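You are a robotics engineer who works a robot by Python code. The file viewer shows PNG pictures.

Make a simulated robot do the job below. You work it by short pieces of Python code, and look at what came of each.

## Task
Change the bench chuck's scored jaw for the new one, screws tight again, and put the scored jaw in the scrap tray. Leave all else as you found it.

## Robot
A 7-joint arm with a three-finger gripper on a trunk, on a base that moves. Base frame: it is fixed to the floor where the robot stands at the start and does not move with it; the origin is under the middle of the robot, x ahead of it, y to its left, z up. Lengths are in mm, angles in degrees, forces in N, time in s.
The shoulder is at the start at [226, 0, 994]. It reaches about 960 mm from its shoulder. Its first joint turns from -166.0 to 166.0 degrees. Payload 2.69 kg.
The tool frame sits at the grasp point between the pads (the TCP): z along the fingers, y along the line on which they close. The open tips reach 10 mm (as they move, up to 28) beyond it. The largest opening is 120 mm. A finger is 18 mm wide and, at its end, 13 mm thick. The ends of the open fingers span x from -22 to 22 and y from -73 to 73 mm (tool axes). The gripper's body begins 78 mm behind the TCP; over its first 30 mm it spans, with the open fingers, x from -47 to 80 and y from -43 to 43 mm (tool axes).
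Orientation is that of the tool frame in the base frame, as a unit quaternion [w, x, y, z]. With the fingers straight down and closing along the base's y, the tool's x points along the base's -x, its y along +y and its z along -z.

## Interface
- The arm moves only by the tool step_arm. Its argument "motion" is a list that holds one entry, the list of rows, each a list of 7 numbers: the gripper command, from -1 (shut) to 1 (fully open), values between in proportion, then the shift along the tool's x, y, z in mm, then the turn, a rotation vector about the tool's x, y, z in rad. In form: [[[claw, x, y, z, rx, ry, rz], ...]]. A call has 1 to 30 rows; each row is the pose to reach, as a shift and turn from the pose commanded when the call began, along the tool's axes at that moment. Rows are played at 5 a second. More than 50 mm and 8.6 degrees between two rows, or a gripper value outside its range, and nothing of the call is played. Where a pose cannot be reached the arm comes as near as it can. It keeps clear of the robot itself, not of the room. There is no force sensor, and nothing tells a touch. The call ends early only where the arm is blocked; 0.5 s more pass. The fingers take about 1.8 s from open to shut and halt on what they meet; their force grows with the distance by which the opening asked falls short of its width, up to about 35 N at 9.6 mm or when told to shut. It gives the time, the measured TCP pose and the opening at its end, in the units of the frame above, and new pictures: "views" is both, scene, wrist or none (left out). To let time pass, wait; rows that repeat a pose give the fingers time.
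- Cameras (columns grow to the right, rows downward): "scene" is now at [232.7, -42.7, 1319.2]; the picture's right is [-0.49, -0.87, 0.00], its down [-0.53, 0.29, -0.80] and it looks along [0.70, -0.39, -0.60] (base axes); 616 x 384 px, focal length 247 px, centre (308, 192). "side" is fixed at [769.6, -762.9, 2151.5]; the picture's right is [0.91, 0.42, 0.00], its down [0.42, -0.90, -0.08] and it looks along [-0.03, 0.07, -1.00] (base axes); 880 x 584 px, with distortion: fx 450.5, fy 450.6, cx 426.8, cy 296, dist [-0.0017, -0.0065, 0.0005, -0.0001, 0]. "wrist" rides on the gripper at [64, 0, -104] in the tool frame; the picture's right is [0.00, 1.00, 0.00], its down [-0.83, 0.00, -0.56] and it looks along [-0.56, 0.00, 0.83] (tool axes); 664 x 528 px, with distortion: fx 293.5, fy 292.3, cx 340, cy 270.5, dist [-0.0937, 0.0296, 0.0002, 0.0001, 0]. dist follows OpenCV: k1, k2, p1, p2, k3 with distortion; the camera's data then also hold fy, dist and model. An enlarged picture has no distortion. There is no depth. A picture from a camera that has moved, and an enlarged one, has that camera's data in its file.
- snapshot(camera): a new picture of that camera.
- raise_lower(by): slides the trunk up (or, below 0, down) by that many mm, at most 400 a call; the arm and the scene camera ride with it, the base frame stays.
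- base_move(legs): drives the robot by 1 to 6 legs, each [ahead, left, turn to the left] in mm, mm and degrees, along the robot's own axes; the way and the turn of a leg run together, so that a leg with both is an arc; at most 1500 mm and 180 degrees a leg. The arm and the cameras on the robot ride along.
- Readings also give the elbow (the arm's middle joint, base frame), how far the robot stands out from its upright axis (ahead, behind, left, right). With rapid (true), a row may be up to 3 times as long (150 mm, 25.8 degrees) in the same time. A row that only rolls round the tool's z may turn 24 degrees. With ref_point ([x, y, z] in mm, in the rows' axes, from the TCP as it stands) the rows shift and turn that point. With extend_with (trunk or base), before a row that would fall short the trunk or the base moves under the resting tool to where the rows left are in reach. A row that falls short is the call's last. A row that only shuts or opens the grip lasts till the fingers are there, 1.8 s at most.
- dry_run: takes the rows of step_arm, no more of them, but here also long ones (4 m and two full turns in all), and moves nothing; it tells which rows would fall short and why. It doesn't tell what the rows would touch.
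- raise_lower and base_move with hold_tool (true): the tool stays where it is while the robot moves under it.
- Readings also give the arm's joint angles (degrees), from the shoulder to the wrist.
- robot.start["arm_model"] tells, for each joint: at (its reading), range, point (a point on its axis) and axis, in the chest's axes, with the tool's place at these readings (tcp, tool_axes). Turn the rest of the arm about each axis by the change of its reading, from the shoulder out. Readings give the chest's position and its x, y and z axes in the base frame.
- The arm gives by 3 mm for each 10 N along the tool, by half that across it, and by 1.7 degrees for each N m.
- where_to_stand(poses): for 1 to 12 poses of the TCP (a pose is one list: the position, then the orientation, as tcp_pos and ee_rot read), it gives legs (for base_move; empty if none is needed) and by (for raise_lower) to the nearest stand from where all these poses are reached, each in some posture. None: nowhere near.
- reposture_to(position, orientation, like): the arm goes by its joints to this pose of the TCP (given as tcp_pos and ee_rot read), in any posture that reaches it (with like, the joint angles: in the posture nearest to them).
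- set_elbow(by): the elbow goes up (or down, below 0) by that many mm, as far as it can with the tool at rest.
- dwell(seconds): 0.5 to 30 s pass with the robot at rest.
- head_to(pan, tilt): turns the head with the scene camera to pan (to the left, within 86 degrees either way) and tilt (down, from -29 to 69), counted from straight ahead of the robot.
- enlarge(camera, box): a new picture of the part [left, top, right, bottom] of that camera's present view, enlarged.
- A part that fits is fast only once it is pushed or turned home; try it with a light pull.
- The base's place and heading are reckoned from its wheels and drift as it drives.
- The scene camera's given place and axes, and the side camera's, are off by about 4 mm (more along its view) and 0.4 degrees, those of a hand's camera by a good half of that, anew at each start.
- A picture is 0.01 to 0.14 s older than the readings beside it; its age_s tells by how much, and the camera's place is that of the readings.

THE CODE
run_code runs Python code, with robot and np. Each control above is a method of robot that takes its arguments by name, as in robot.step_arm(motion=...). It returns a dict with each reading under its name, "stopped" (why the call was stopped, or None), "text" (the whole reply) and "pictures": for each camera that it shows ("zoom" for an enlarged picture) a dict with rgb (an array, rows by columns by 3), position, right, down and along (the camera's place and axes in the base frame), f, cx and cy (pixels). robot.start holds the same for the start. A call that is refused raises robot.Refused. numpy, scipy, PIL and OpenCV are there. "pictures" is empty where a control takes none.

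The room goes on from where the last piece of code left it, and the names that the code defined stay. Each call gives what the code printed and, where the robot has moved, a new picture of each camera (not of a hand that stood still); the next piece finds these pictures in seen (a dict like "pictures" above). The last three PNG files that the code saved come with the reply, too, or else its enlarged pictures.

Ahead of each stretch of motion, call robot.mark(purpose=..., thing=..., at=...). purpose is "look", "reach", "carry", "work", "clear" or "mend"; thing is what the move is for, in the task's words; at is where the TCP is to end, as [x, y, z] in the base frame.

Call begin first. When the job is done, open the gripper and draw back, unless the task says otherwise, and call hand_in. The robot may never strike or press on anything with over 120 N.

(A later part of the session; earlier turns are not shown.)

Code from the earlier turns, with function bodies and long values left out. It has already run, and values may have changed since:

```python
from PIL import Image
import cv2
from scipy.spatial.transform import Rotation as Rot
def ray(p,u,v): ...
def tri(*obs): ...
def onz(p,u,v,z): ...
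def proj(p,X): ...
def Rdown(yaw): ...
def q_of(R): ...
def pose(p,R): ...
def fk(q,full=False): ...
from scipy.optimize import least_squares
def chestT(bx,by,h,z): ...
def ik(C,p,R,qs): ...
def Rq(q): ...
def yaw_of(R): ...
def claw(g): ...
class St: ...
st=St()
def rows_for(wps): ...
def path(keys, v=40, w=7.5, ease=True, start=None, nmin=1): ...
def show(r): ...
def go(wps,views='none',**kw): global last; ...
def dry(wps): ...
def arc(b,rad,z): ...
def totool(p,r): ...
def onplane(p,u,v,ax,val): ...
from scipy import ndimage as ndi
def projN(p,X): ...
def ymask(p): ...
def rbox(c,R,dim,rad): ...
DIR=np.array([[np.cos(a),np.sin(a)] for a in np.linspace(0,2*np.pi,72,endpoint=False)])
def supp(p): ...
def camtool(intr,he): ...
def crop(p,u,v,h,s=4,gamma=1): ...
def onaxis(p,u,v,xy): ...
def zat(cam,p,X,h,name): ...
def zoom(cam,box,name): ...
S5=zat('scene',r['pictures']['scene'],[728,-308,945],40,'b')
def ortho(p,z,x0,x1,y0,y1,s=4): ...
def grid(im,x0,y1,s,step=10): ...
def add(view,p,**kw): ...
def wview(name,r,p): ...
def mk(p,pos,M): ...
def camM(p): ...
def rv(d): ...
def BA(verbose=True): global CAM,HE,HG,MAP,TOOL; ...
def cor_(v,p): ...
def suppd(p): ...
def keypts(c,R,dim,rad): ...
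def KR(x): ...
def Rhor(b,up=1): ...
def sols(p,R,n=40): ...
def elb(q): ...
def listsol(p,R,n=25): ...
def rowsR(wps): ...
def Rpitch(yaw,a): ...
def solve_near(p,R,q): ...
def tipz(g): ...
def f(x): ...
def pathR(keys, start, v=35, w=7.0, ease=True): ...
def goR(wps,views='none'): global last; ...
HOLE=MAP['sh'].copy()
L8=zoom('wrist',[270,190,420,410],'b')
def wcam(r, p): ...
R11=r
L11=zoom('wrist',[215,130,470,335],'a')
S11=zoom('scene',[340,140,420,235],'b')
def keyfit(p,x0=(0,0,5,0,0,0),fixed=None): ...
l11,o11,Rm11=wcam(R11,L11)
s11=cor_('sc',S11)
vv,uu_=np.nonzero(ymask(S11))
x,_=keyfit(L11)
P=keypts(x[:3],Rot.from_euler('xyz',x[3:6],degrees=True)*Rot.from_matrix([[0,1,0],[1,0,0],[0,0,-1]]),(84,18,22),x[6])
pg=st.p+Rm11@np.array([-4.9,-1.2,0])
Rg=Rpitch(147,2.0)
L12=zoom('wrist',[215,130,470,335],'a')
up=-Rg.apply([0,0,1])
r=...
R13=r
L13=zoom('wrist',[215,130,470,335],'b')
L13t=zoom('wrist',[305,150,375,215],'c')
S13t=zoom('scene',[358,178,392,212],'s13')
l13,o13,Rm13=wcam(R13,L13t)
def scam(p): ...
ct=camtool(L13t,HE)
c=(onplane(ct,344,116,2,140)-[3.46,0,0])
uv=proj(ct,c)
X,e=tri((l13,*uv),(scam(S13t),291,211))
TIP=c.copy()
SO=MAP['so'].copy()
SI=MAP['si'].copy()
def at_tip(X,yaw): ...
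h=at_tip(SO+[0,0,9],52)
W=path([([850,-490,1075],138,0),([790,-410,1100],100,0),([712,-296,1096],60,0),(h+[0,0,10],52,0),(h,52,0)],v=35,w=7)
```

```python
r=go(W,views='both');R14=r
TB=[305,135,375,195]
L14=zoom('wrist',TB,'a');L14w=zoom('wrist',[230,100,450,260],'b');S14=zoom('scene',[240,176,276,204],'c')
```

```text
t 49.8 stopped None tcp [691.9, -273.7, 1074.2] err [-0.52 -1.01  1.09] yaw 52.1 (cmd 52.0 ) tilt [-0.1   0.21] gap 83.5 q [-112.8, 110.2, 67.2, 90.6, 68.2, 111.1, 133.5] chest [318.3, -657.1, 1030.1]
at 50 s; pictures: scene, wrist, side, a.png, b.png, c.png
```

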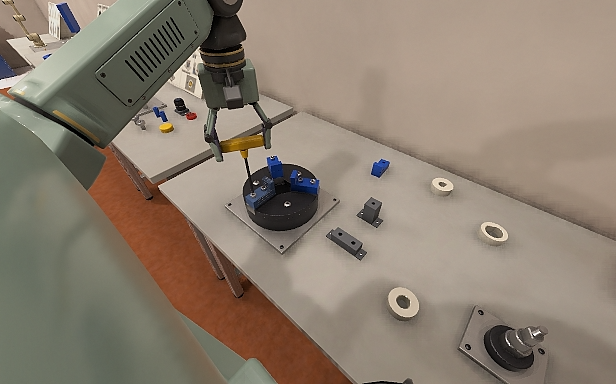

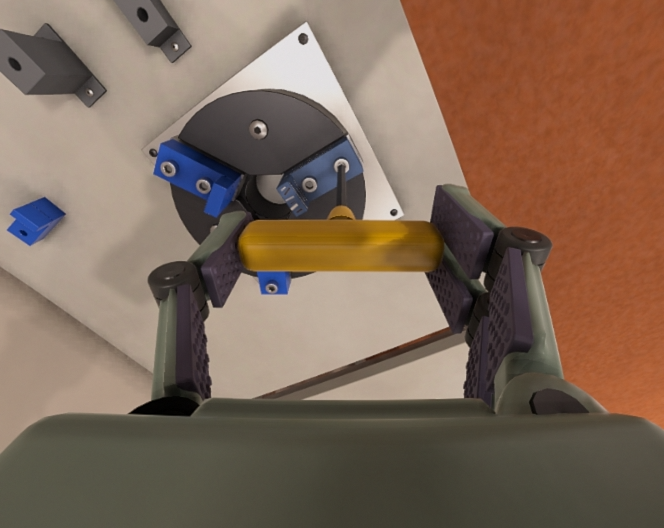

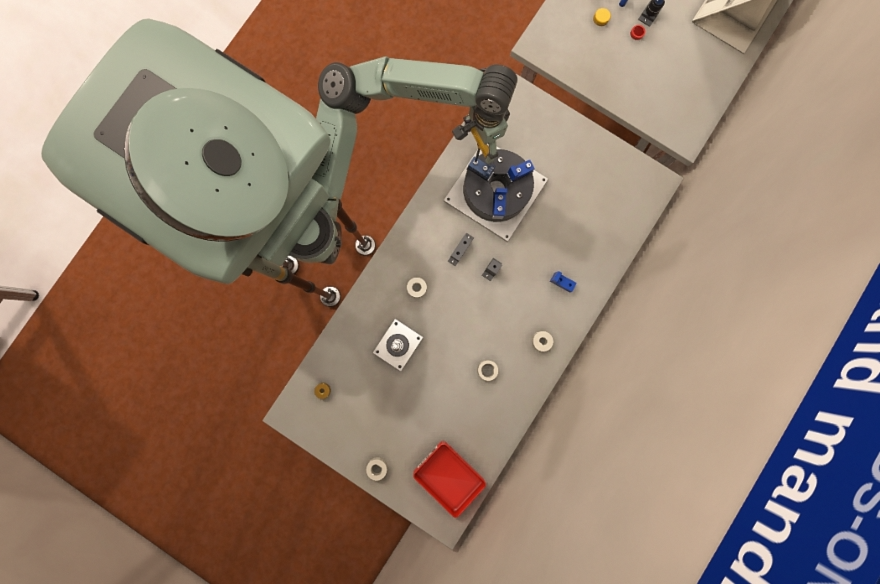

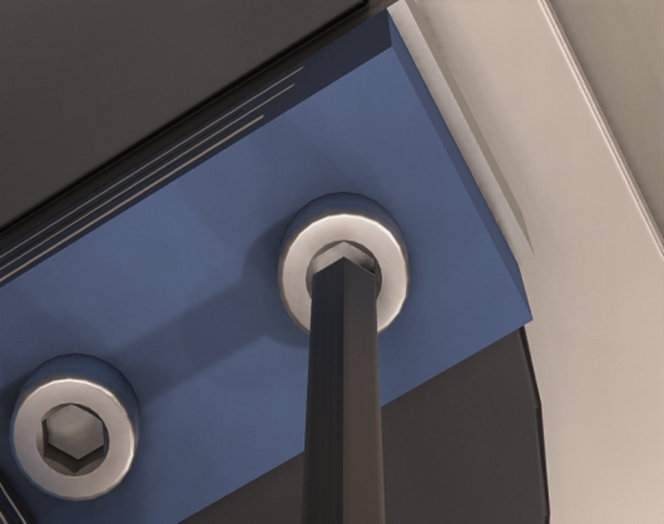

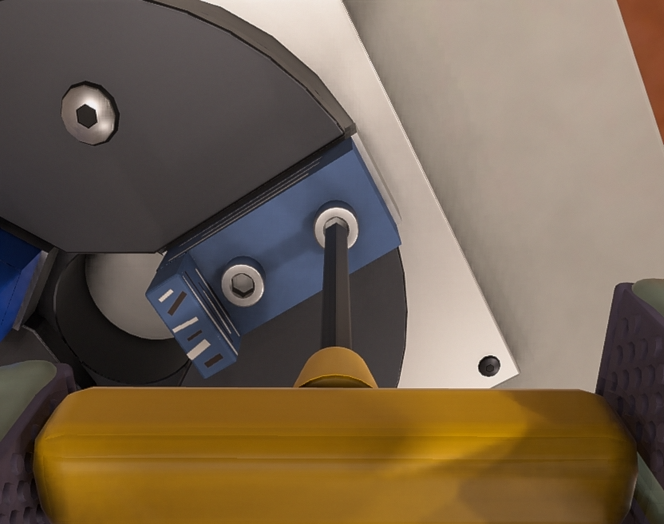

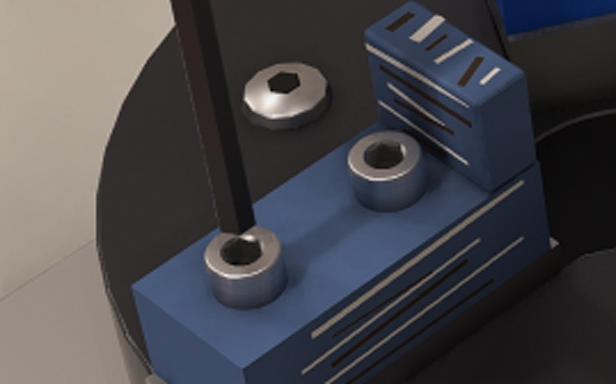

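```python
def relmeas(r,Lw,vert,ctr,Ssc,tip_s,ctr_s):
    l,o,Rm=wcam(r,Lw);ct=camtool(Lw,HE);s=scam(Ssc)
    tp=onplane(ct,*vert,2,TIP[2])-[3.46,0,0];tw=o+Rm@tp
    s['position']=s['position'].copy();oo,d=ray(s,*tip_s);e=(tw-oo)-d*((tw-oo)@d);s['position']+=e
    X,res=tri((l,*ctr),(s,*ctr_s));print('tip tool',tp,'tip',tw,'scene shift',e,'socket',X,res,'socket-tip',X-tw);return X,tw
X,tw=relmeas(R14,L14,(345,256),(345,275),S14,(236,223),(242,251))
l,o,Rm=wcam(R14,L14);print('inner',tri((l,72,438),(scam(S14),383,153)),'outer',tri((l,345,275),(scam(S14),242,251)))
print('head dia',np.linalg.norm(onz(l,283,275,X[2])-onz(l,407,275,X[2])))
Image.fromarray(np.hstack([crop(L14,345,275,75,4),crop(S14,240,245,50,6,.7)])).save('a.png')
```

```text
tip tool [ -0.8    0.36 140.  ] tip [ 692.   -272.81  933.54] scene shift [0.19 0.33 0.4 ] socket [ 691.91 -272.83  926.92] [0.01 0.01] socket-tip [-0.09 -0.03 -6.63]
inner (array([ 723.84, -276.98,  926.39]), array([0.08, 0.08])) outer (array([ 692.08, -272.66,  925.93]), array([0.04, 0.04]))
head dia 12.208253473089608
at 50 s; pictures: a.png
```

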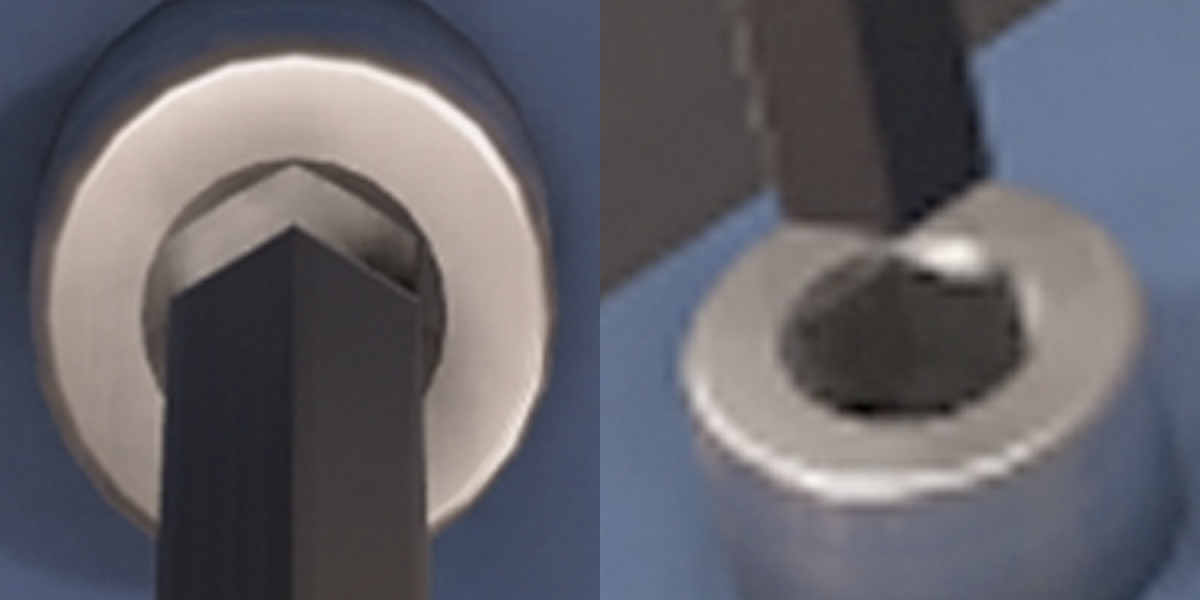

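```python
robot.mark(purpose='work',thing='outer screw',at=[692.4,-272.7,1060])
p0=st.p.copy()
r=go([(p0-[0,0,d],52,0) for d in (3,6,8,10,12,13.5)],views='both');R15=r
L15=zoom('wrist',TB,'a');S15=zoom('scene',[240,176,276,204],'b');print(wcam(r,L15)[1])
```

```text
t 51.1 stopped None tcp [691.8, -272.8, 1061.6] err [-0.62 -0.11  1.99] yaw 52.21 (cmd 52.0 ) tilt [0.16 0.2 ] gap 83.5 q [-113.2, 109.1, 67.7, 92.0, 69.0, 110.2, 133.1] chest [318.1, -657.3, 1030.2]
[ 692.15 -273.35 1061.2 ]
at 51 s; pictures: scene, wrist, side, a.png, b.png
```

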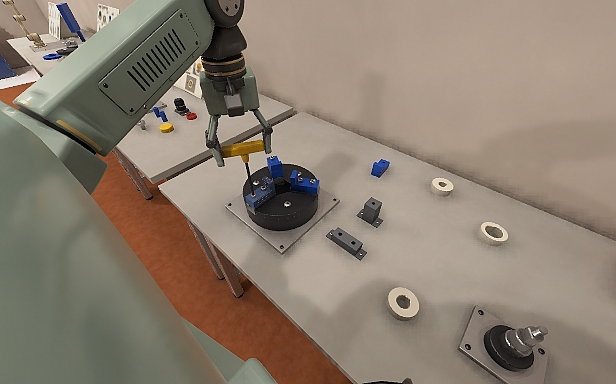

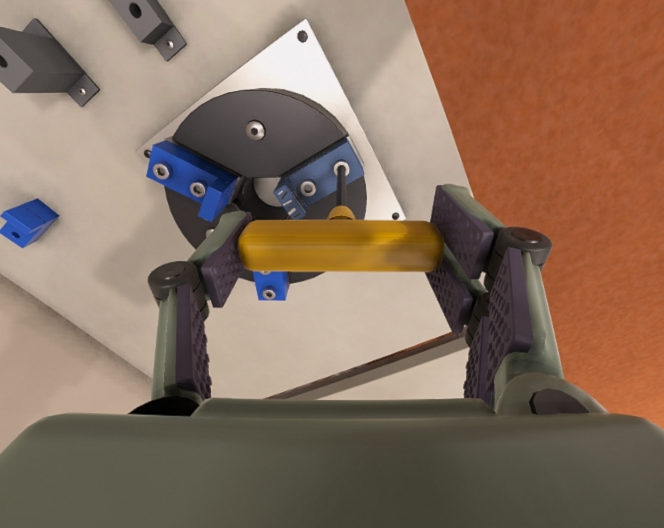

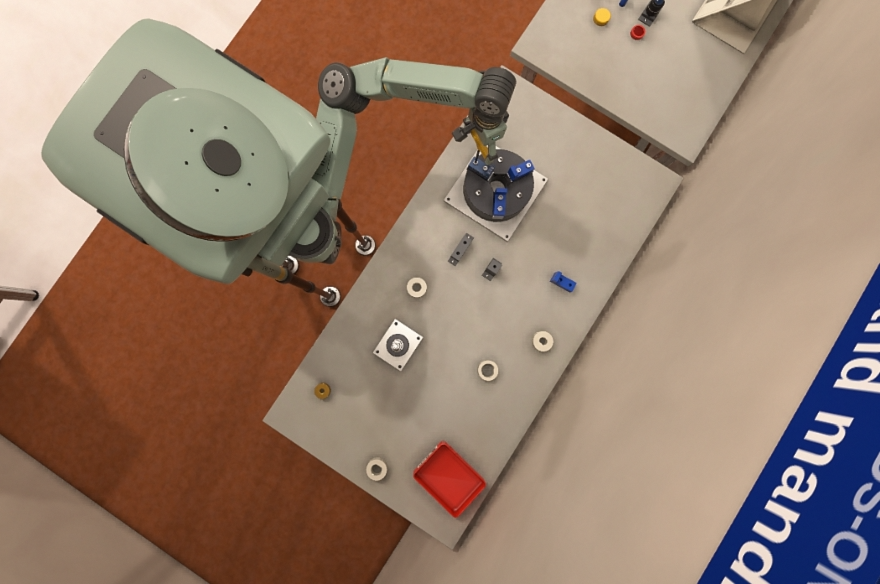

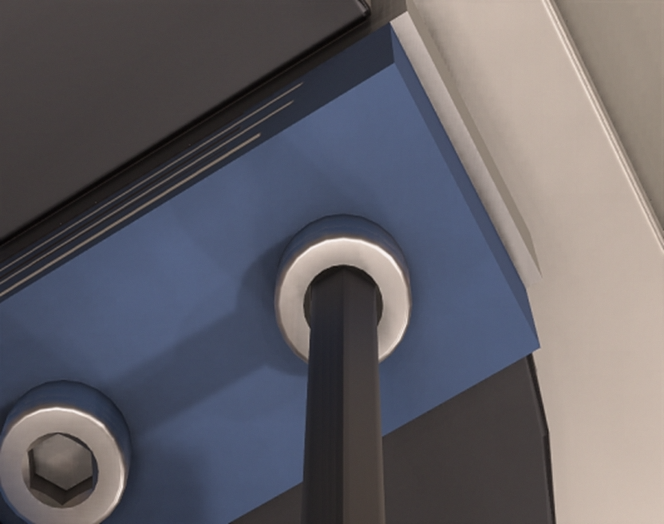

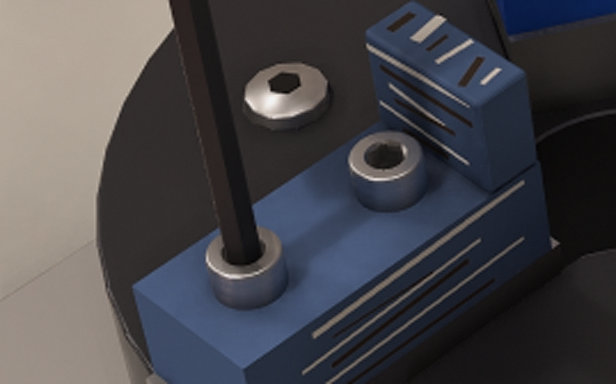

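```python
def axis_now(): return st.p+st.R.apply(TIP)
def turn(yaw1,dz=0,w=8.3,views='wrist',hold=0,g=0,ease=True):
    A=axis_now();y0=st.yaw;L=abs(yaw1-y0)/w;n=int(np.ceil(L))+(1 if ease else 0);wt=np.ones(n)
    if ease: wt[0]=.55;wt[-1]=.45
    t=np.cumsum(wt)/wt.sum()
    W=[(at_tip(A+[0,0,dz*a],y0+(yaw1-y0)*a),y0+(yaw1-y0)*a,g) for a in t];W+=[W[-1]]*hold
    return go(W,views=views)
r=turn(82,w=4);R16=r
L16=zoom('wrist',TB,'a');L16w=zoom('wrist',[215,130,470,335],'b');print(keyfit(L16w))
```

```text
t 53.3 stopped None tcp [692.2, -274.2, 1062.1] err [-0.7  -1.5   2.49] yaw 81.89 (cmd 82.0 ) tilt [0.01 0.16] gap 83.5 q [-113.3, 109.6, 68.5, 92.1, 68.6, 109.5, 103.5] chest [318.0, -655.9, 1032.6]
(array([-0.65, -0.36,  8.73, -0.44,  0.49,  0.04,  5.51]), np.float64(1.9623656738676654))
at 53 s; pictures: scene, wrist, side, a.png, b.png
```

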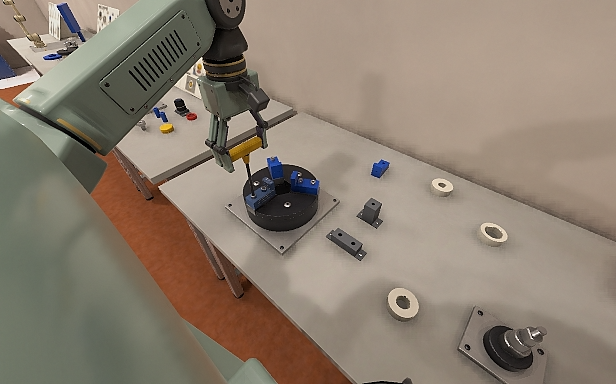

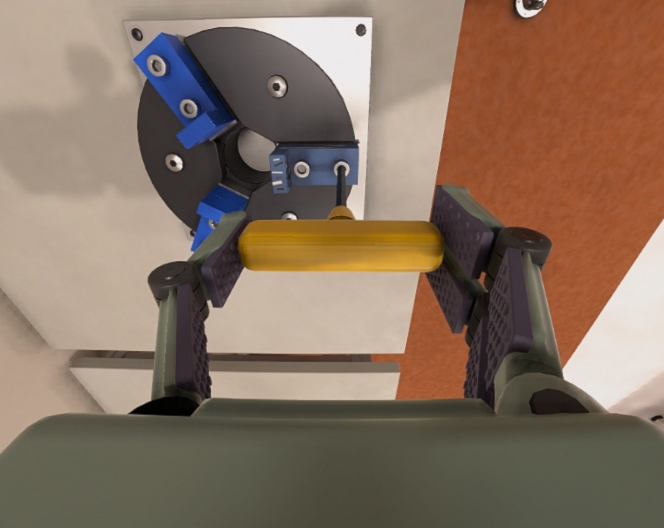

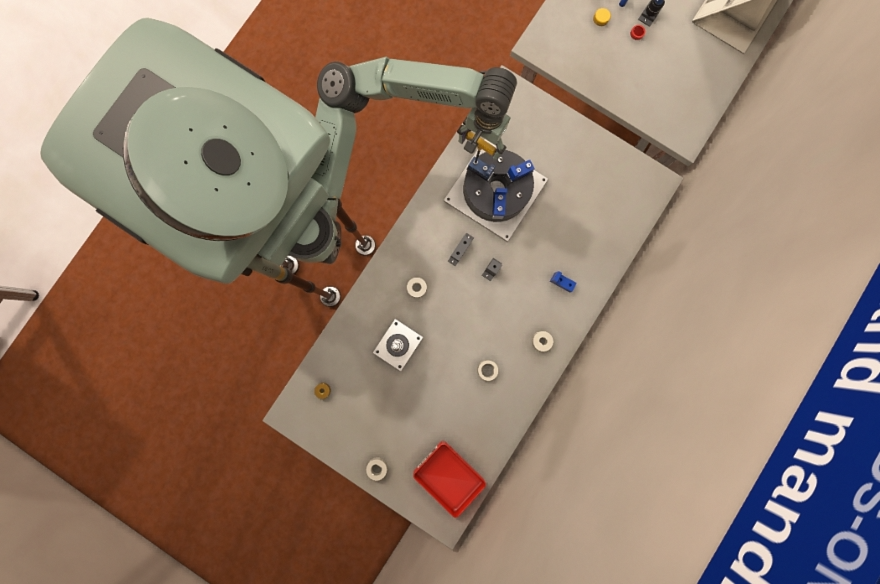

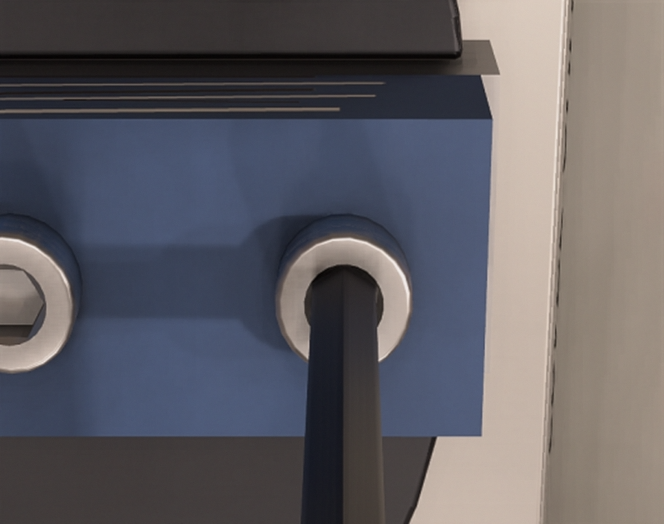

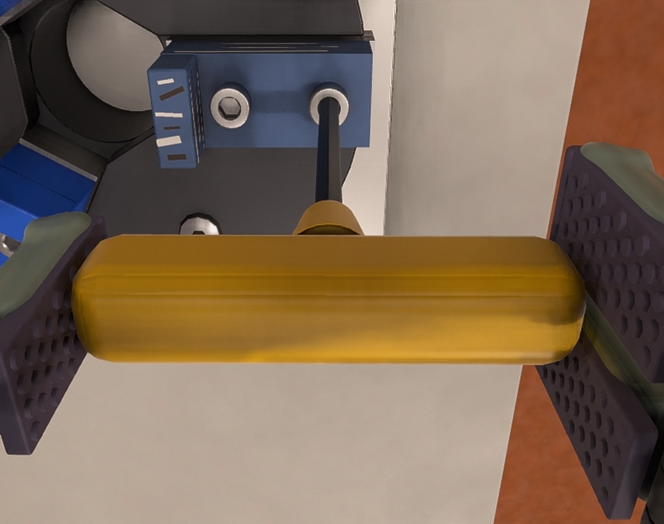

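```python
try:
    r=turn(352,dz=1.0,w=18,views='both')
except robot.Refused as e:
    print('refused',e)
    r=turn(352,dz=1.0,w=8.3,views='both')
R17=r
L17=zoom('wrist',TB,'a');S17=zoom('scene',[240,176,276,204],'b');print(wcam(r,L17)[1]);print(r['text'])
```

```text
t 56.9 stopped None tcp [690.9, -271.5, 1063.6] err [-0.87  0.52  2.99] yaw 352.2 (cmd 352.0 ) tilt [ 0.1  -0.24] gap 83.5 q [-113.7, 110.2, 68.7, 91.5, 67.7, 109.3, -166.1] chest [318.2, -655.5, 1030.1]
[ 691.52 -271.76 1062.97]
time_s: 56.9
tcp_pos: [690.9, -271.5, 1063.6]
ee_rot: [0.001, 0.068, 0.998, -0.002]
finger_gap: 83.5
joint angles: [-113.7, 110.2, 68.7, 91.5, 67.7, 109.3, -166.1]
elbow: [362.1, -340.1, 1163.8]
joints allow a turn about the tool's z of: [340.0, 0.0]
trunk travel left (down, up): [-607.0, 6.0]
robot x, y, heading: [194.1, -637.4, -8.4]
stands out: [486.0, 306.0, 496.0, 306.0]
chest position: [318.2, -655.5, 1030.1]
chest axes: [[0.9895, -0.1447, 0.0], [0.1447, 0.9895, 0.0001], [-0.0001, -0.0001, 1.0]]
head pan, tilt: [42.0, 43.9]
at 57 s; pictures: scene, wrist, side, a.png, b.png
```

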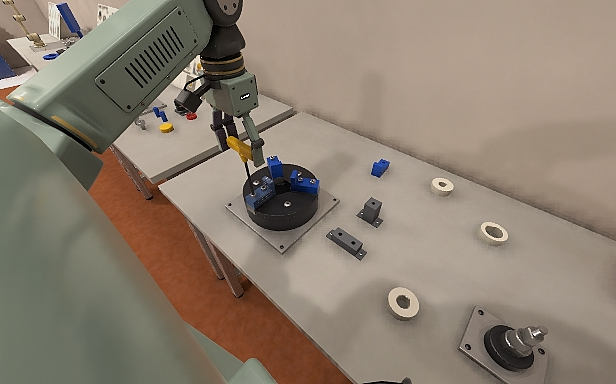

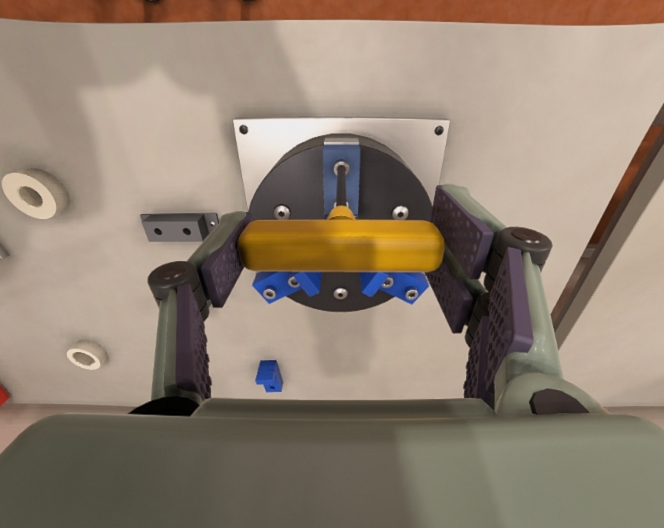

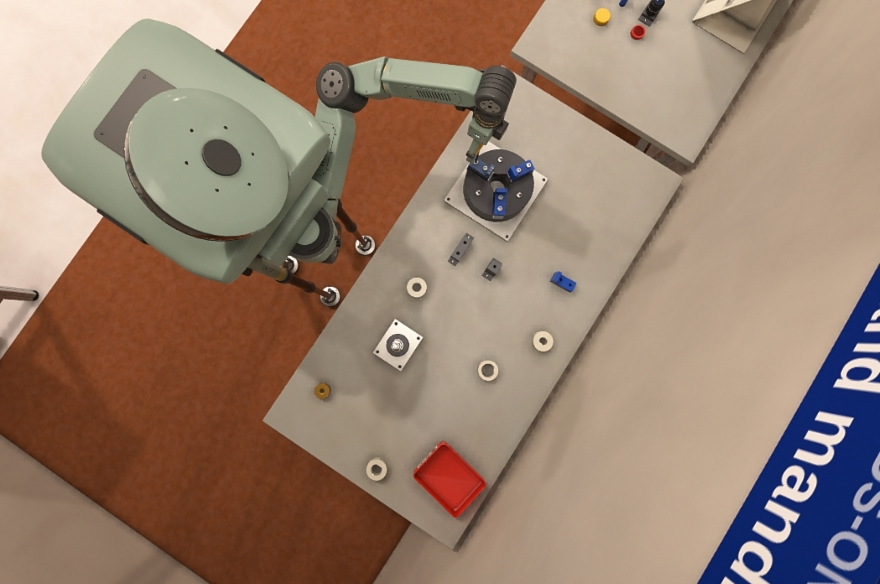

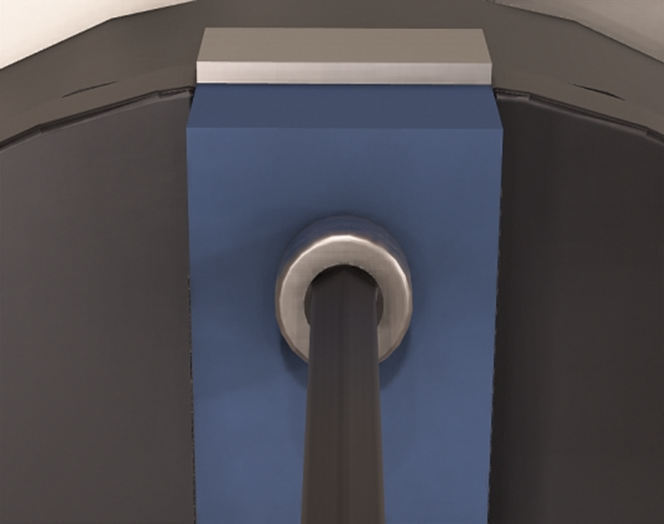

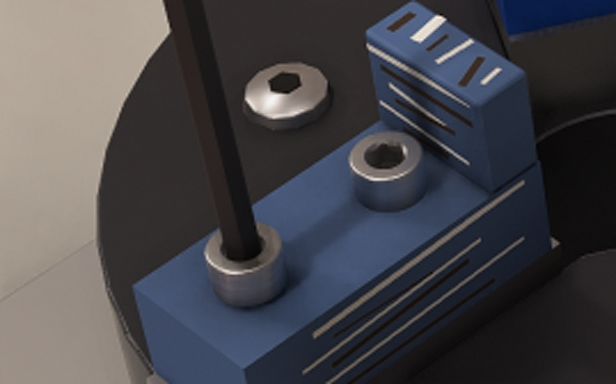

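```python
SB=[240,176,276,204]
def tshift(p0,p1,box,rad=60):
    x0,y0,x1,y1=box;g0=cv2.cvtColor(p0['rgb'],cv2.COLOR_RGB2GRAY).astype(np.float32);g1=cv2.cvtColor(p1['rgb'],cv2.COLOR_RGB2GRAY).astype(np.float32)
    xa,ya=max(x0-rad,0),max(y0-rad,0);m=cv2.matchTemplate(g1[ya:y1+rad,xa:x1+rad],g0[y0:y1,x0:x1],cv2.TM_CCOEFF_NORMED)
    j,i=np.unravel_index(m.argmax(),m.shape)
    def sub(a,b,c): return .5*(a-c)/(a-2*b+c)
    return np.array([xa+i+sub(*m[j,i-1:i+2])-x0,ya+j+sub(*m[j-1:j+2,i])-y0]),m.max()
def rise(p1,which='o',p0=None):
    p0=p0 or S14;X=SO if which=='o' else SI
    ref,c0=tshift(p0,p1,(310,240,470,345),25)
    box=(203,255,284,285) if which=='o' else (346,158,423,188)
    d,c=tshift(p0,p1,box);s=scam(p0);e=proj(s,X+[0,0,1])-proj(s,X);dz=(d-ref)@e/(e@e)
    return round(float(dz),2),np.round(d-ref-dz*e,1),round(float(c),2)
print(rise(S15),rise(S17),rise(S17,'i'))
def rollback(yaw1,lift=9,down=0,shift=(0,0,0),views='none'):
    A=axis_now();y0=st.yaw;W=[(at_tip(A+[0,0,d],y0),y0,0) for d in (lift*.45,lift)]
    n=int(np.ceil(abs(yaw1-y0)/22))+1;wt=np.ones(n);wt[0]=.5;wt[-1]=.5;t=np.cumsum(wt)/wt.sum();shift=np.array(shift,float)
    W+=[(at_tip(A+[0,0,lift]+shift*a,y0+(yaw1-y0)*a),y0+(yaw1-y0)*a,0) for a in t]
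    if down: W+=[(at_tip(A+shift+[0,0,lift-d],yaw1),yaw1,0) for d in (down*.25,down*.5,down*.8,down)]
    return go(W,views=views)
r=rollback(52,lift=11.5,views='both');R18=r
L18=zoom('wrist',TB,'a');S18=zoom('scene',SB,'b');print(rise(S18),wcam(r,L18)[1])
Image.fromarray(np.hstack([crop(L18,345,285,75,4),crop(S18,240,245,50,6,.7)])).save('c.png')
```

```text
(-0.09, array([-0.2,  0. ]), 0.95) (0.92, array([-0.,  0.]), 0.91) (0.01, array([-0.1,  0. ]), 0.99)
t 60.8 stopped None tcp [691.3, -273.5, 1072.1] err [-1.12 -0.81 -0.01] yaw 52.1 (cmd 52.0 ) tilt [ 0.05 -0.1 ] gap 83.5 q [-113.0, 110.8, 67.8, 90.3, 67.6, 110.5, 133.9] chest [318.6, -656.0, 1029.1]
(1.0, array([-1.3,  0.3]), 0.98) [ 692.22 -273.59 1071.57]
at 61 s; pictures: scene, wrist, side, a.png, b.png, c.png
```

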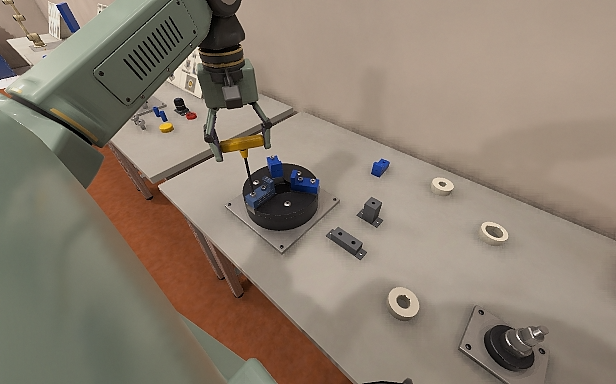

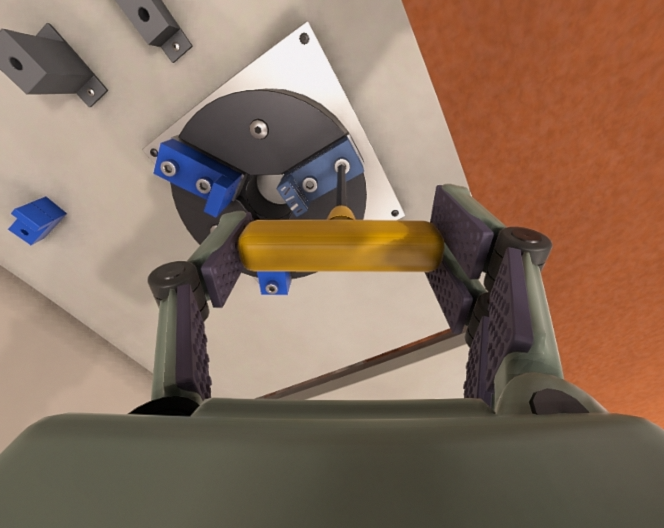

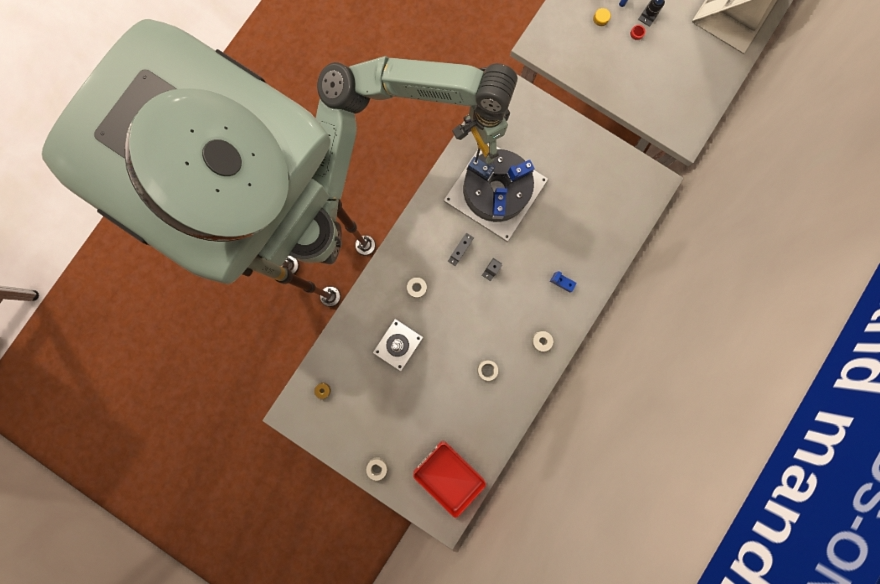

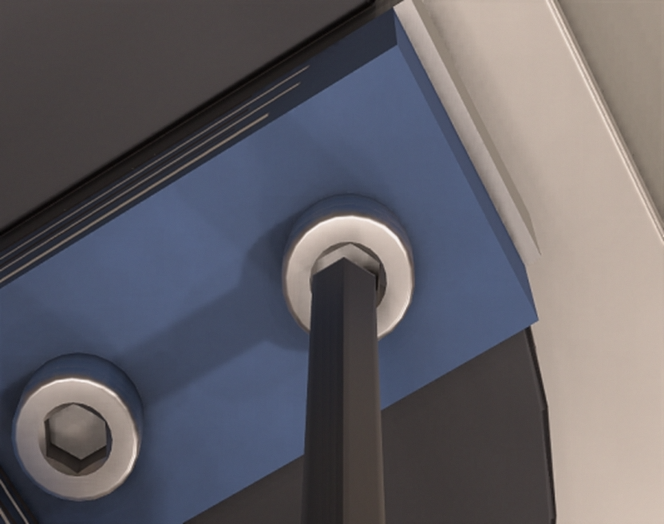

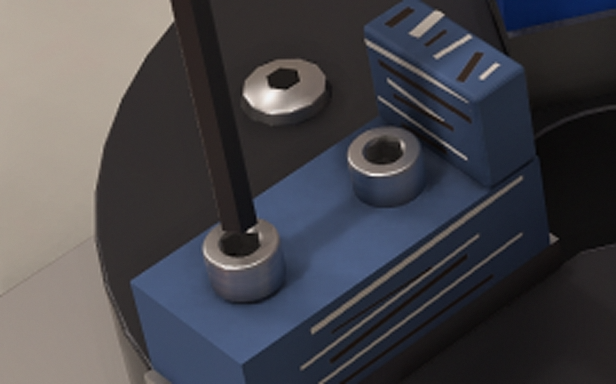

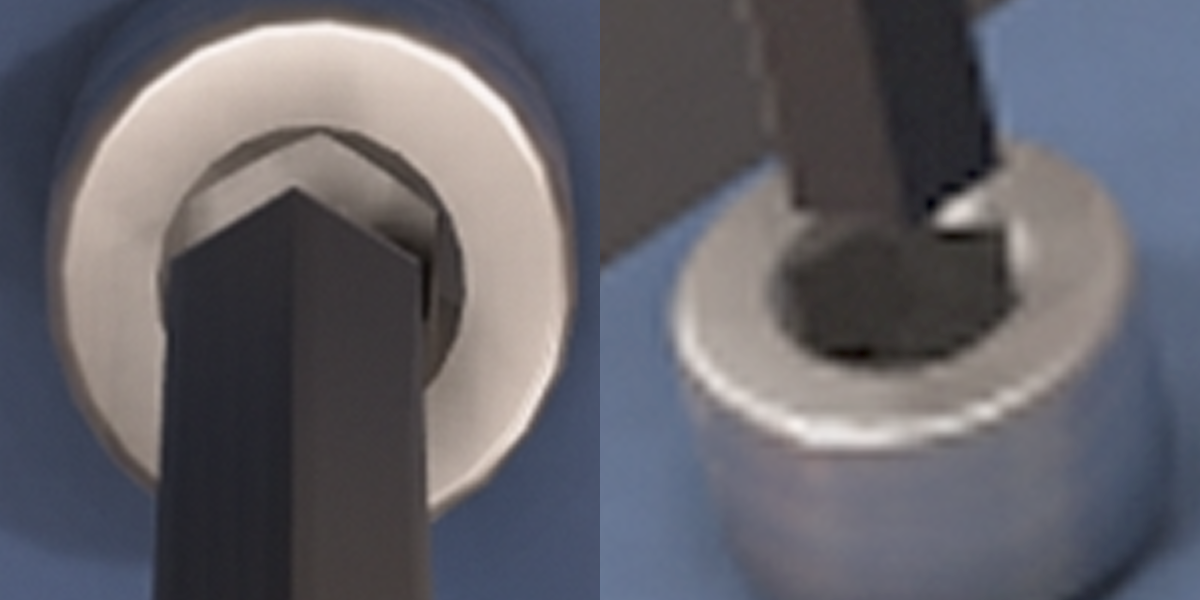

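```python
def ringfit(Lw,z,u0=(0,0)):
    # centre of the screw head's top face in the tool frame, at depth z, from its outer rim and socket mouth
    ct=camtool(Lw,HE);g=ndi.gaussian_filter(cv2.cvtColor(Lw['rgb'],cv2.COLOR_RGB2GRAY).astype(float),1.0)
    a=np.radians(np.r_[-115:116:5]);D=np.c_[np.cos(a),np.sin(a),0*a]
    def samp(c,rad):
        uv=projN(ct,np.r_[c,z]+D*rad);return ndi.map_coordinates(g,[uv[:,1],uv[:,0]],order=1,mode='nearest')
    def sc(c): return np.mean(np.sqrt(np.clip(samp(c,5.9)-samp(c,6.35),0,None)))+np.mean(np.sqrt(np.clip(samp(c,3.95)-samp(c,3.55),0,None)))
    best=np.array(u0,float)
    for rg,stp in ((3,.2),(.3,.04)):
        Cs=[best+[i,j] for i in np.arange(-rg,rg+1e-9,stp) for j in np.arange(-rg,rg+1e-9,stp)];v=[sc(c) for c in Cs];best=Cs[int(np.argmax(v))]
    return best,max(v)
print(ringfit(L14,147.0,TIP[:2]),ringfit(L15,135,TIP[:2]),ringfit(L17,135,TIP[:2]),ringfit(L18,144.6,TIP[:2]))
ZS={'o':926.3,'i':926.3};RISE={'o':1.0,'i':0.}
def hover_fix(r,Lw,which):
    l,o,Rm=wcam(r,Lw);z=o[2]-(ZS[which]+RISE[which]);c,s=ringfit(Lw,z,TIP[:2]);d=st.R.apply(np.r_[c-TIP[:2],0])
    print('  hover height',round(z-TIP[2],1),'offset',d[:2],'score',round(s,1));return d,z-TIP[2],s
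def insert(d,h,yaw,press=1.0):
    A=axis_now()+d;D=h+5+press
    W=[(at_tip(A-[0,0,x],yaw),yaw,0) for x in (max(h-3.5,0),h-1,h+1.5,h+4,D)]
    r=go(W,views='wrist');o=wcam(r,r['pictures']['wrist'])[1];return r,o
d,h,s=hover_fix(R18,L18,'o')
r,o=insert(d,h,50.5);dep=ZS['o']+RISE['o']-(o[2]-TIP[2]);print('depth',dep)
if dep>3.5:
    r=turn(352,dz=1.05,w=21,views='both');S_=zoom('scene',SB,'b');print(rise(S_))
```

```text
(array([-1.12,  0.29]), np.float64(18.599329116031022)) (array([-0.6 ,  0.21]), np.float64(20.13656406118681)) (array([-0.44,  0.29]), np.float64(15.801987285776779)) (array([-0.76,  0.73]), np.float64(18.851957078181783))
  hover height 4.3 offset [-0.41  0.09] score 18.9
t 62.1 stopped None tcp [691.2, -274.0, 1062.6] err [-0.78 -1.41  0.76] yaw 50.67 (cmd 50.5 ) tilt [0.21 0.35] gap 83.5 q [-113.6, 109.7, 67.9, 92.0, 68.4, 109.7, 134.9] chest [318.5, -656.0, 1029.2]
depth 4.611375782535561
t 65.8 stopped None tcp [690.5, -273.0, 1063.6] err [-0.86 -1.07  0.71] yaw 352.32 (cmd 352.0 ) tilt [0.46 0.08] gap 83.5 q [-114.1, 110.7, 68.9, 91.9, 67.5, 108.6, -166.1] chest [317.5, -655.1, 1030.4]
(1.62, array([-1.4,  0.3]), 0.9)
at 66 s; pictures: scene, wrist, side, b.png
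```

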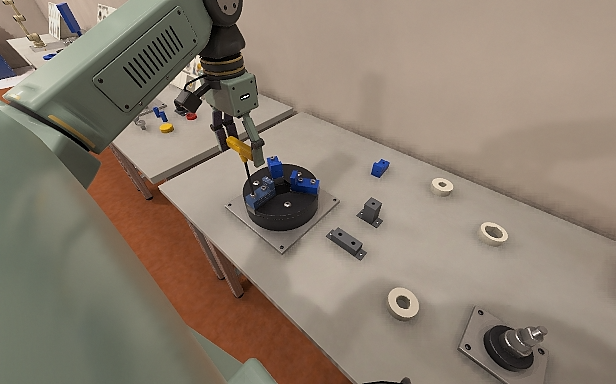

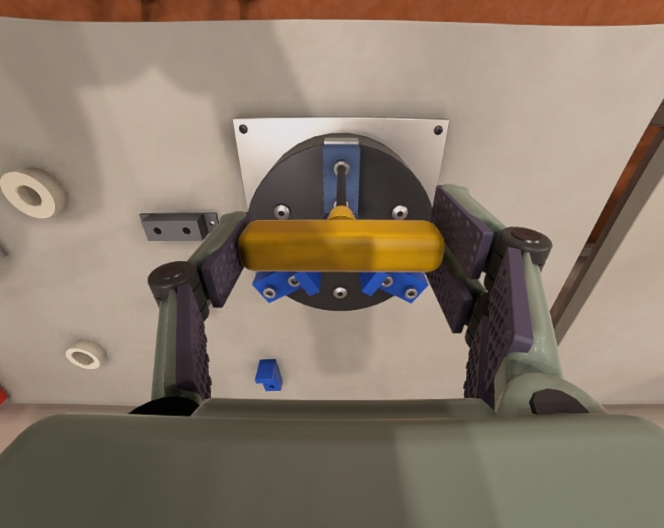

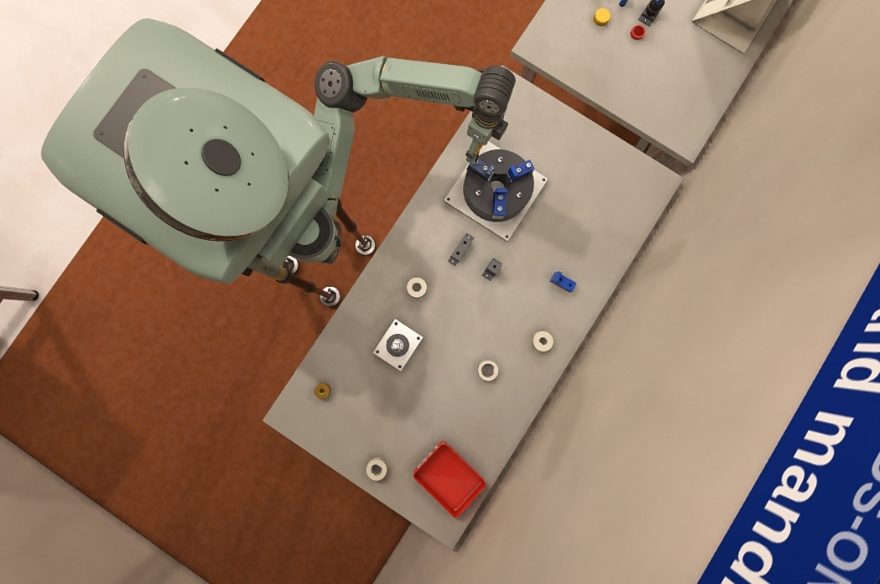

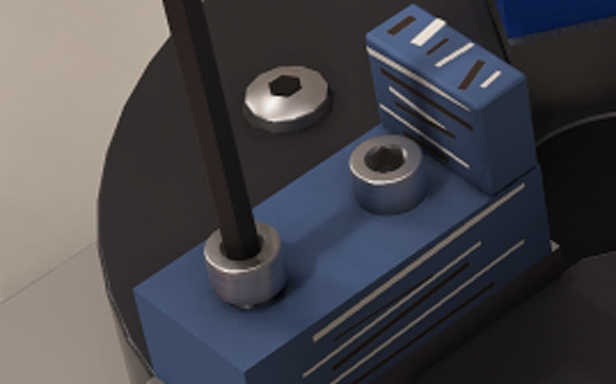

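```python
def rise(p1,which='o',p0=None):
    p0=p0 or S14;X=SO if which=='o' else SI
    ref,c0=tshift(p0,p1,(395,28,530,110) if which=='o' else (240,58,305,135),22)
    box=(203,255,284,285) if which=='o' else (346,158,423,188)
    d,c=tshift(p0,p1,box);s=scam(p0);e=proj(s,X+[0,0,1])-proj(s,X);dz=(d-ref)@e/(e@e)
    return round(float(dz),2),np.round(d-ref-dz*e,1),round(float(c),2)
print(rise(S17),rise(S18),rise(S_))
r=rollback(51,lift=10,views='both');Rh=r
Lh=zoom('wrist',TB,'a');Sh=zoom('scene',SB,'b');print(rise(Sh),wcam(r,Lh)[1])
Image.fromarray(np.hstack([crop(Lh,345,285,75,4),crop(Sh,240,260,60,5,.7)])).save('c.png')
```

```text
(0.93, array([ 0., -0.]), 0.91) (1.01, array([-0.4,  0.1]), 0.98) (1.91, array([ 0.6, -0.1]), 0.9)
t 69.7 stopped None tcp [691.1, -273.8, 1073.6] err [-0.89 -1.21  0.71] yaw 51.44 (cmd 51.0 ) tilt [ 0.15 -0.05] gap 83.5 q [-112.9, 109.8, 67.0, 90.8, 68.3, 111.3, 134.2] chest [318.8, -655.9, 1031.6]
(2.06, array([ 0.3, -0.1]), 0.98) [ 690.89 -274.19 1073.82]
at 70 s; pictures: scene, wrist, side, a.png, b.png, c.png
```

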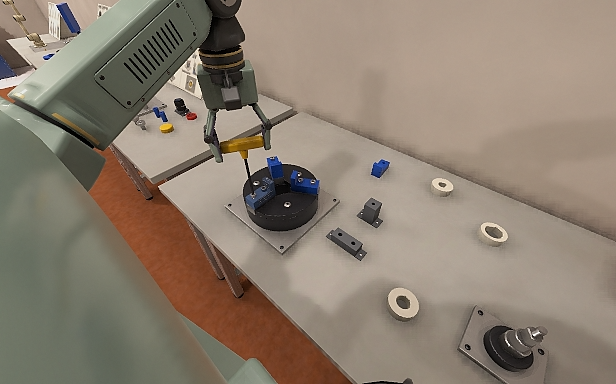

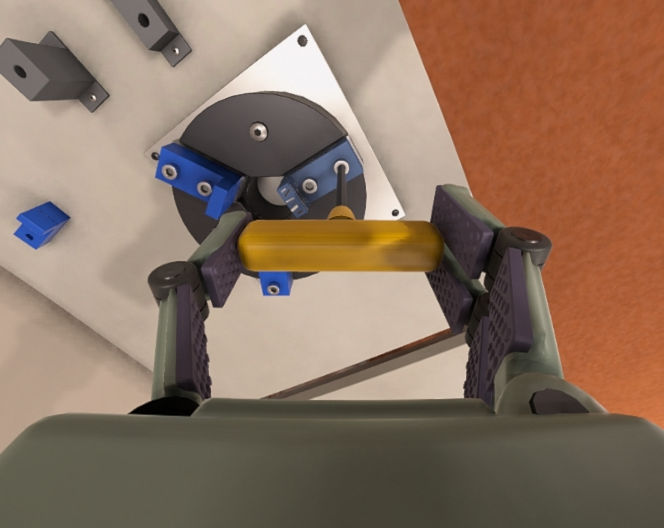

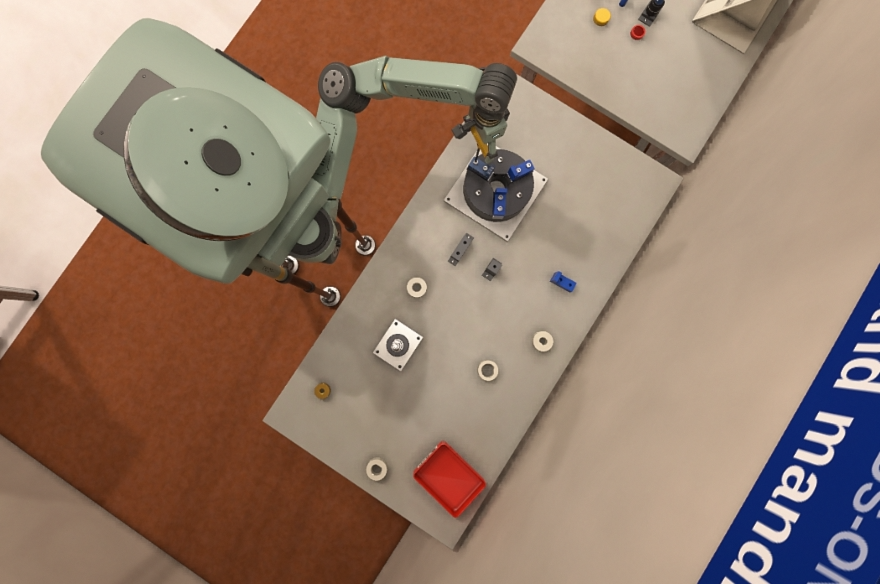

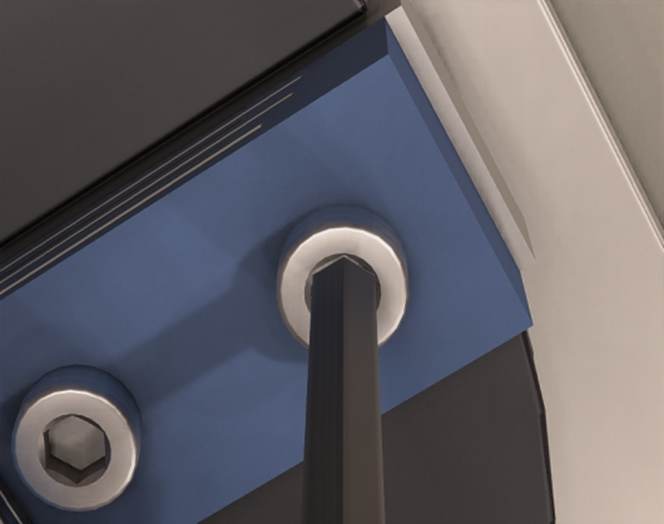

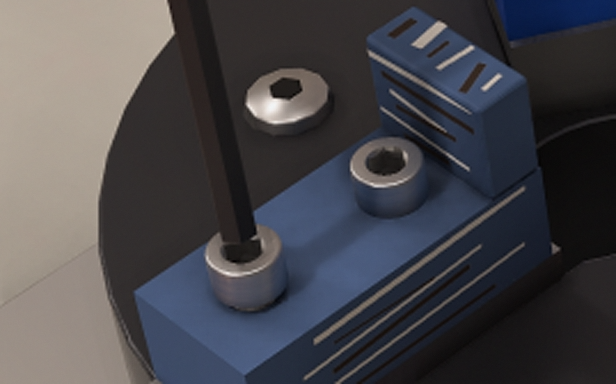

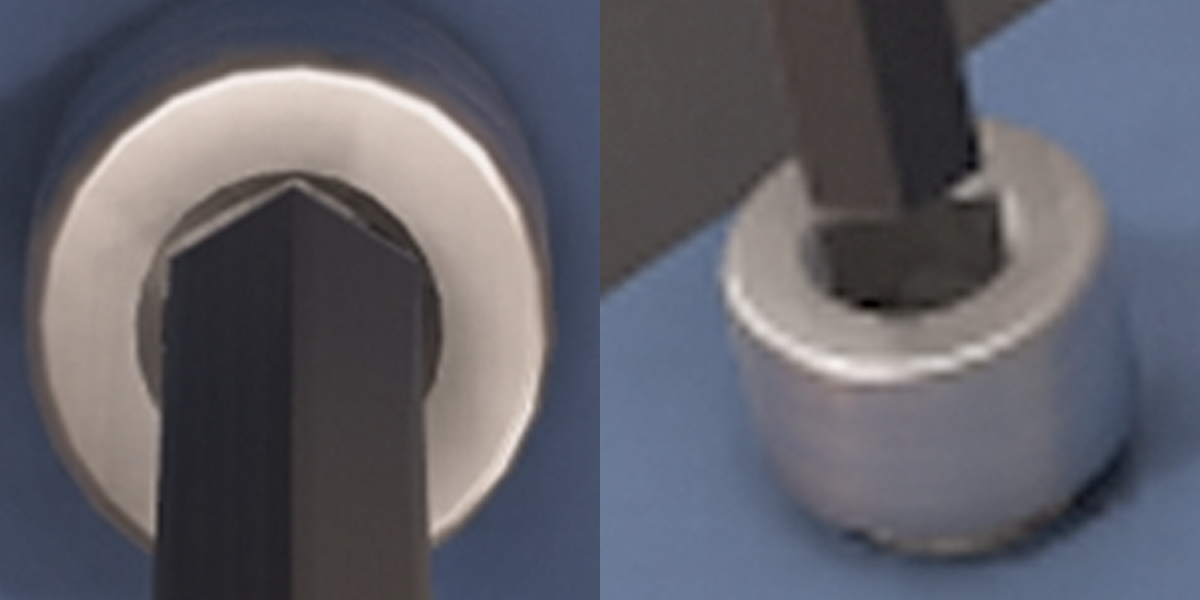

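```python
RISE['o']=2.06
def unscrew(which,n,y0=50.5,y1=352):
    global Rh,Lh,Sh,S_
    for k in range(n):
        d,h,s=hover_fix(Rh,Lh,which)
        if s<12 or np.linalg.norm(d)>2.5 or Rh['finger_gap']<80: print('check!');return
        r,o=insert(d,h,y0);dep=ZS[which]+RISE[which]-(o[2]-TIP[2]);print('  depth',round(dep,1))
        if dep<3.2: print('not in');return
        r=turn(y1,dz=1.05,w=21,views='scene');S_=zoom('scene',SB,'b');x=rise(S_,which);print('RISE',x)
        inc=x[0]+.1-RISE[which];RISE[which]=x[0]+.1
        if inc<.7 or r['stopped']: print('stalled');return
        Rh=rollback(y0,lift=10,views='both');Lh=zoom('wrist',TB,'a');Sh=zoom('scene',SB,'c');x=rise(Sh,which);print('  rise',x);RISE[which]=x[0]
unscrew('o',3)
```

```text
hover height 5.5 offset [0.83 0.8 ] score 18.4
t 70.9 stopped None tcp [692.6, -272.3, 1063.3] err [-0.21 -0.51  1.86] yaw 50.67 (cmd 50.5 ) tilt [ 0.15 -0.05] gap 83.5 q [-113.0, 108.9, 67.5, 91.7, 69.1, 110.6, 134.5] chest [318.6, -656.0, 1031.7]
  depth 4.5
t 74.6 stopped None tcp [690.8, -272.4, 1065.2] err [-1.38 -1.27  2.71] yaw 352.09 (cmd 352.0 ) tilt [ 0.23 -0.02] gap 83.5 q [-113.5, 110.0, 68.2, 91.4, 68.0, 109.7, -166.1] chest [318.2, -655.9, 1029.2]
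RISE (2.99, array([ 0.2, -0. ]), 0.89)
t 78.5 stopped None tcp [692.7, -272.4, 1072.2] err [-0.11 -0.61 -0.29] yaw 50.67 (cmd 50.5 ) tilt [0. 0.] gap 83.5 q [-113.0, 110.4, 67.7, 90.6, 68.0, 110.5, 135.4] chest [320.1, -657.0, 1031.0]
  rise (3.08, array([ 0.2, -0.1]), 0.96)
  hover height 2.9 offset [-0.52 -0.53] score 19.1
t 79.7 stopped None tcp [691.9, -273.1, 1064.2] err [-0.39 -0.77  0.62] yaw 50.67 (cmd 50.5 ) tilt [0.16 0.2 ] gap 83.5 q [-113.3, 109.7, 68.0, 91.7, 68.4, 109.9, 134.9] chest [320.1, -657.0, 1031.0]
  depth 4.9
t 83.3 stopped None tcp [689.8, -272.2, 1066.2] err [-1.87 -0.53  1.57] yaw 352.2 (cmd 352.0 ) tilt [ 0.23 -0.02] gap 83.5 q [-113.8, 110.8, 68.7, 91.2, 67.3, 109.2, -165.8] chest [318.2, -656.8, 1028.8]
RISE (4.06, array([-0.,  0.]), 0.87)
t 87.1 stopped None tcp [691.7, -272.6, 1074.5] err [-0.59 -0.27 -0.13] yaw 50.67 (cmd 50.5 ) tilt [-0.01 -0.26] gap 83.5 q [-112.6, 110.0, 67.0, 90.2, 68.2, 111.5, 135.2] chest [318.6, -655.5, 1030.1]
  rise (4.12, array([-0.2,  0. ]), 0.95)
  hover height 3.5 offset [0.19 0.39] score 18.2
t 88.5 stopped None tcp [691.7, -273.9, 1066.0] err [-0.78 -1.96  0.84] yaw 50.93 (cmd 50.5 ) tilt [ 0.15 -0.05] gap 83.5 q [-113.0, 109.2, 67.4, 91.3, 68.8, 110.7, 134.7] chest [318.5, -655.7, 1030.2]
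  depth 4.5
t 92.1 stopped None tcp [691.4, -271.2, 1067.1] err [-0.46  0.08  0.89] yaw 352.2 (cmd 352.0 ) tilt [ 0.11 -0.01] gap 83.5 q [-113.4, 109.9, 68.1, 91.4, 68.2, 110.0, -166.3] chest [317.8, -657.2, 1032.0]
RISE (5.02, array([-1.9,  0.4]), 0.88)
t 96.0 stopped None tcp [690.7, -274.2, 1077.1] err [-1.78 -2.26  0.89] yaw 50.57 (cmd 50.5 ) tilt [ 0.05 -0.1 ] gap 83.5 q [-112.5, 109.8, 66.6, 90.0, 68.5, 111.9, 135.2] chest [319.3, -655.9, 1029.9]
  rise (5.11, array([-2.1,  0.5]), 0.98)
at 96 s; pictures: scene, wrist, side, b.png, a.png, c.png
```

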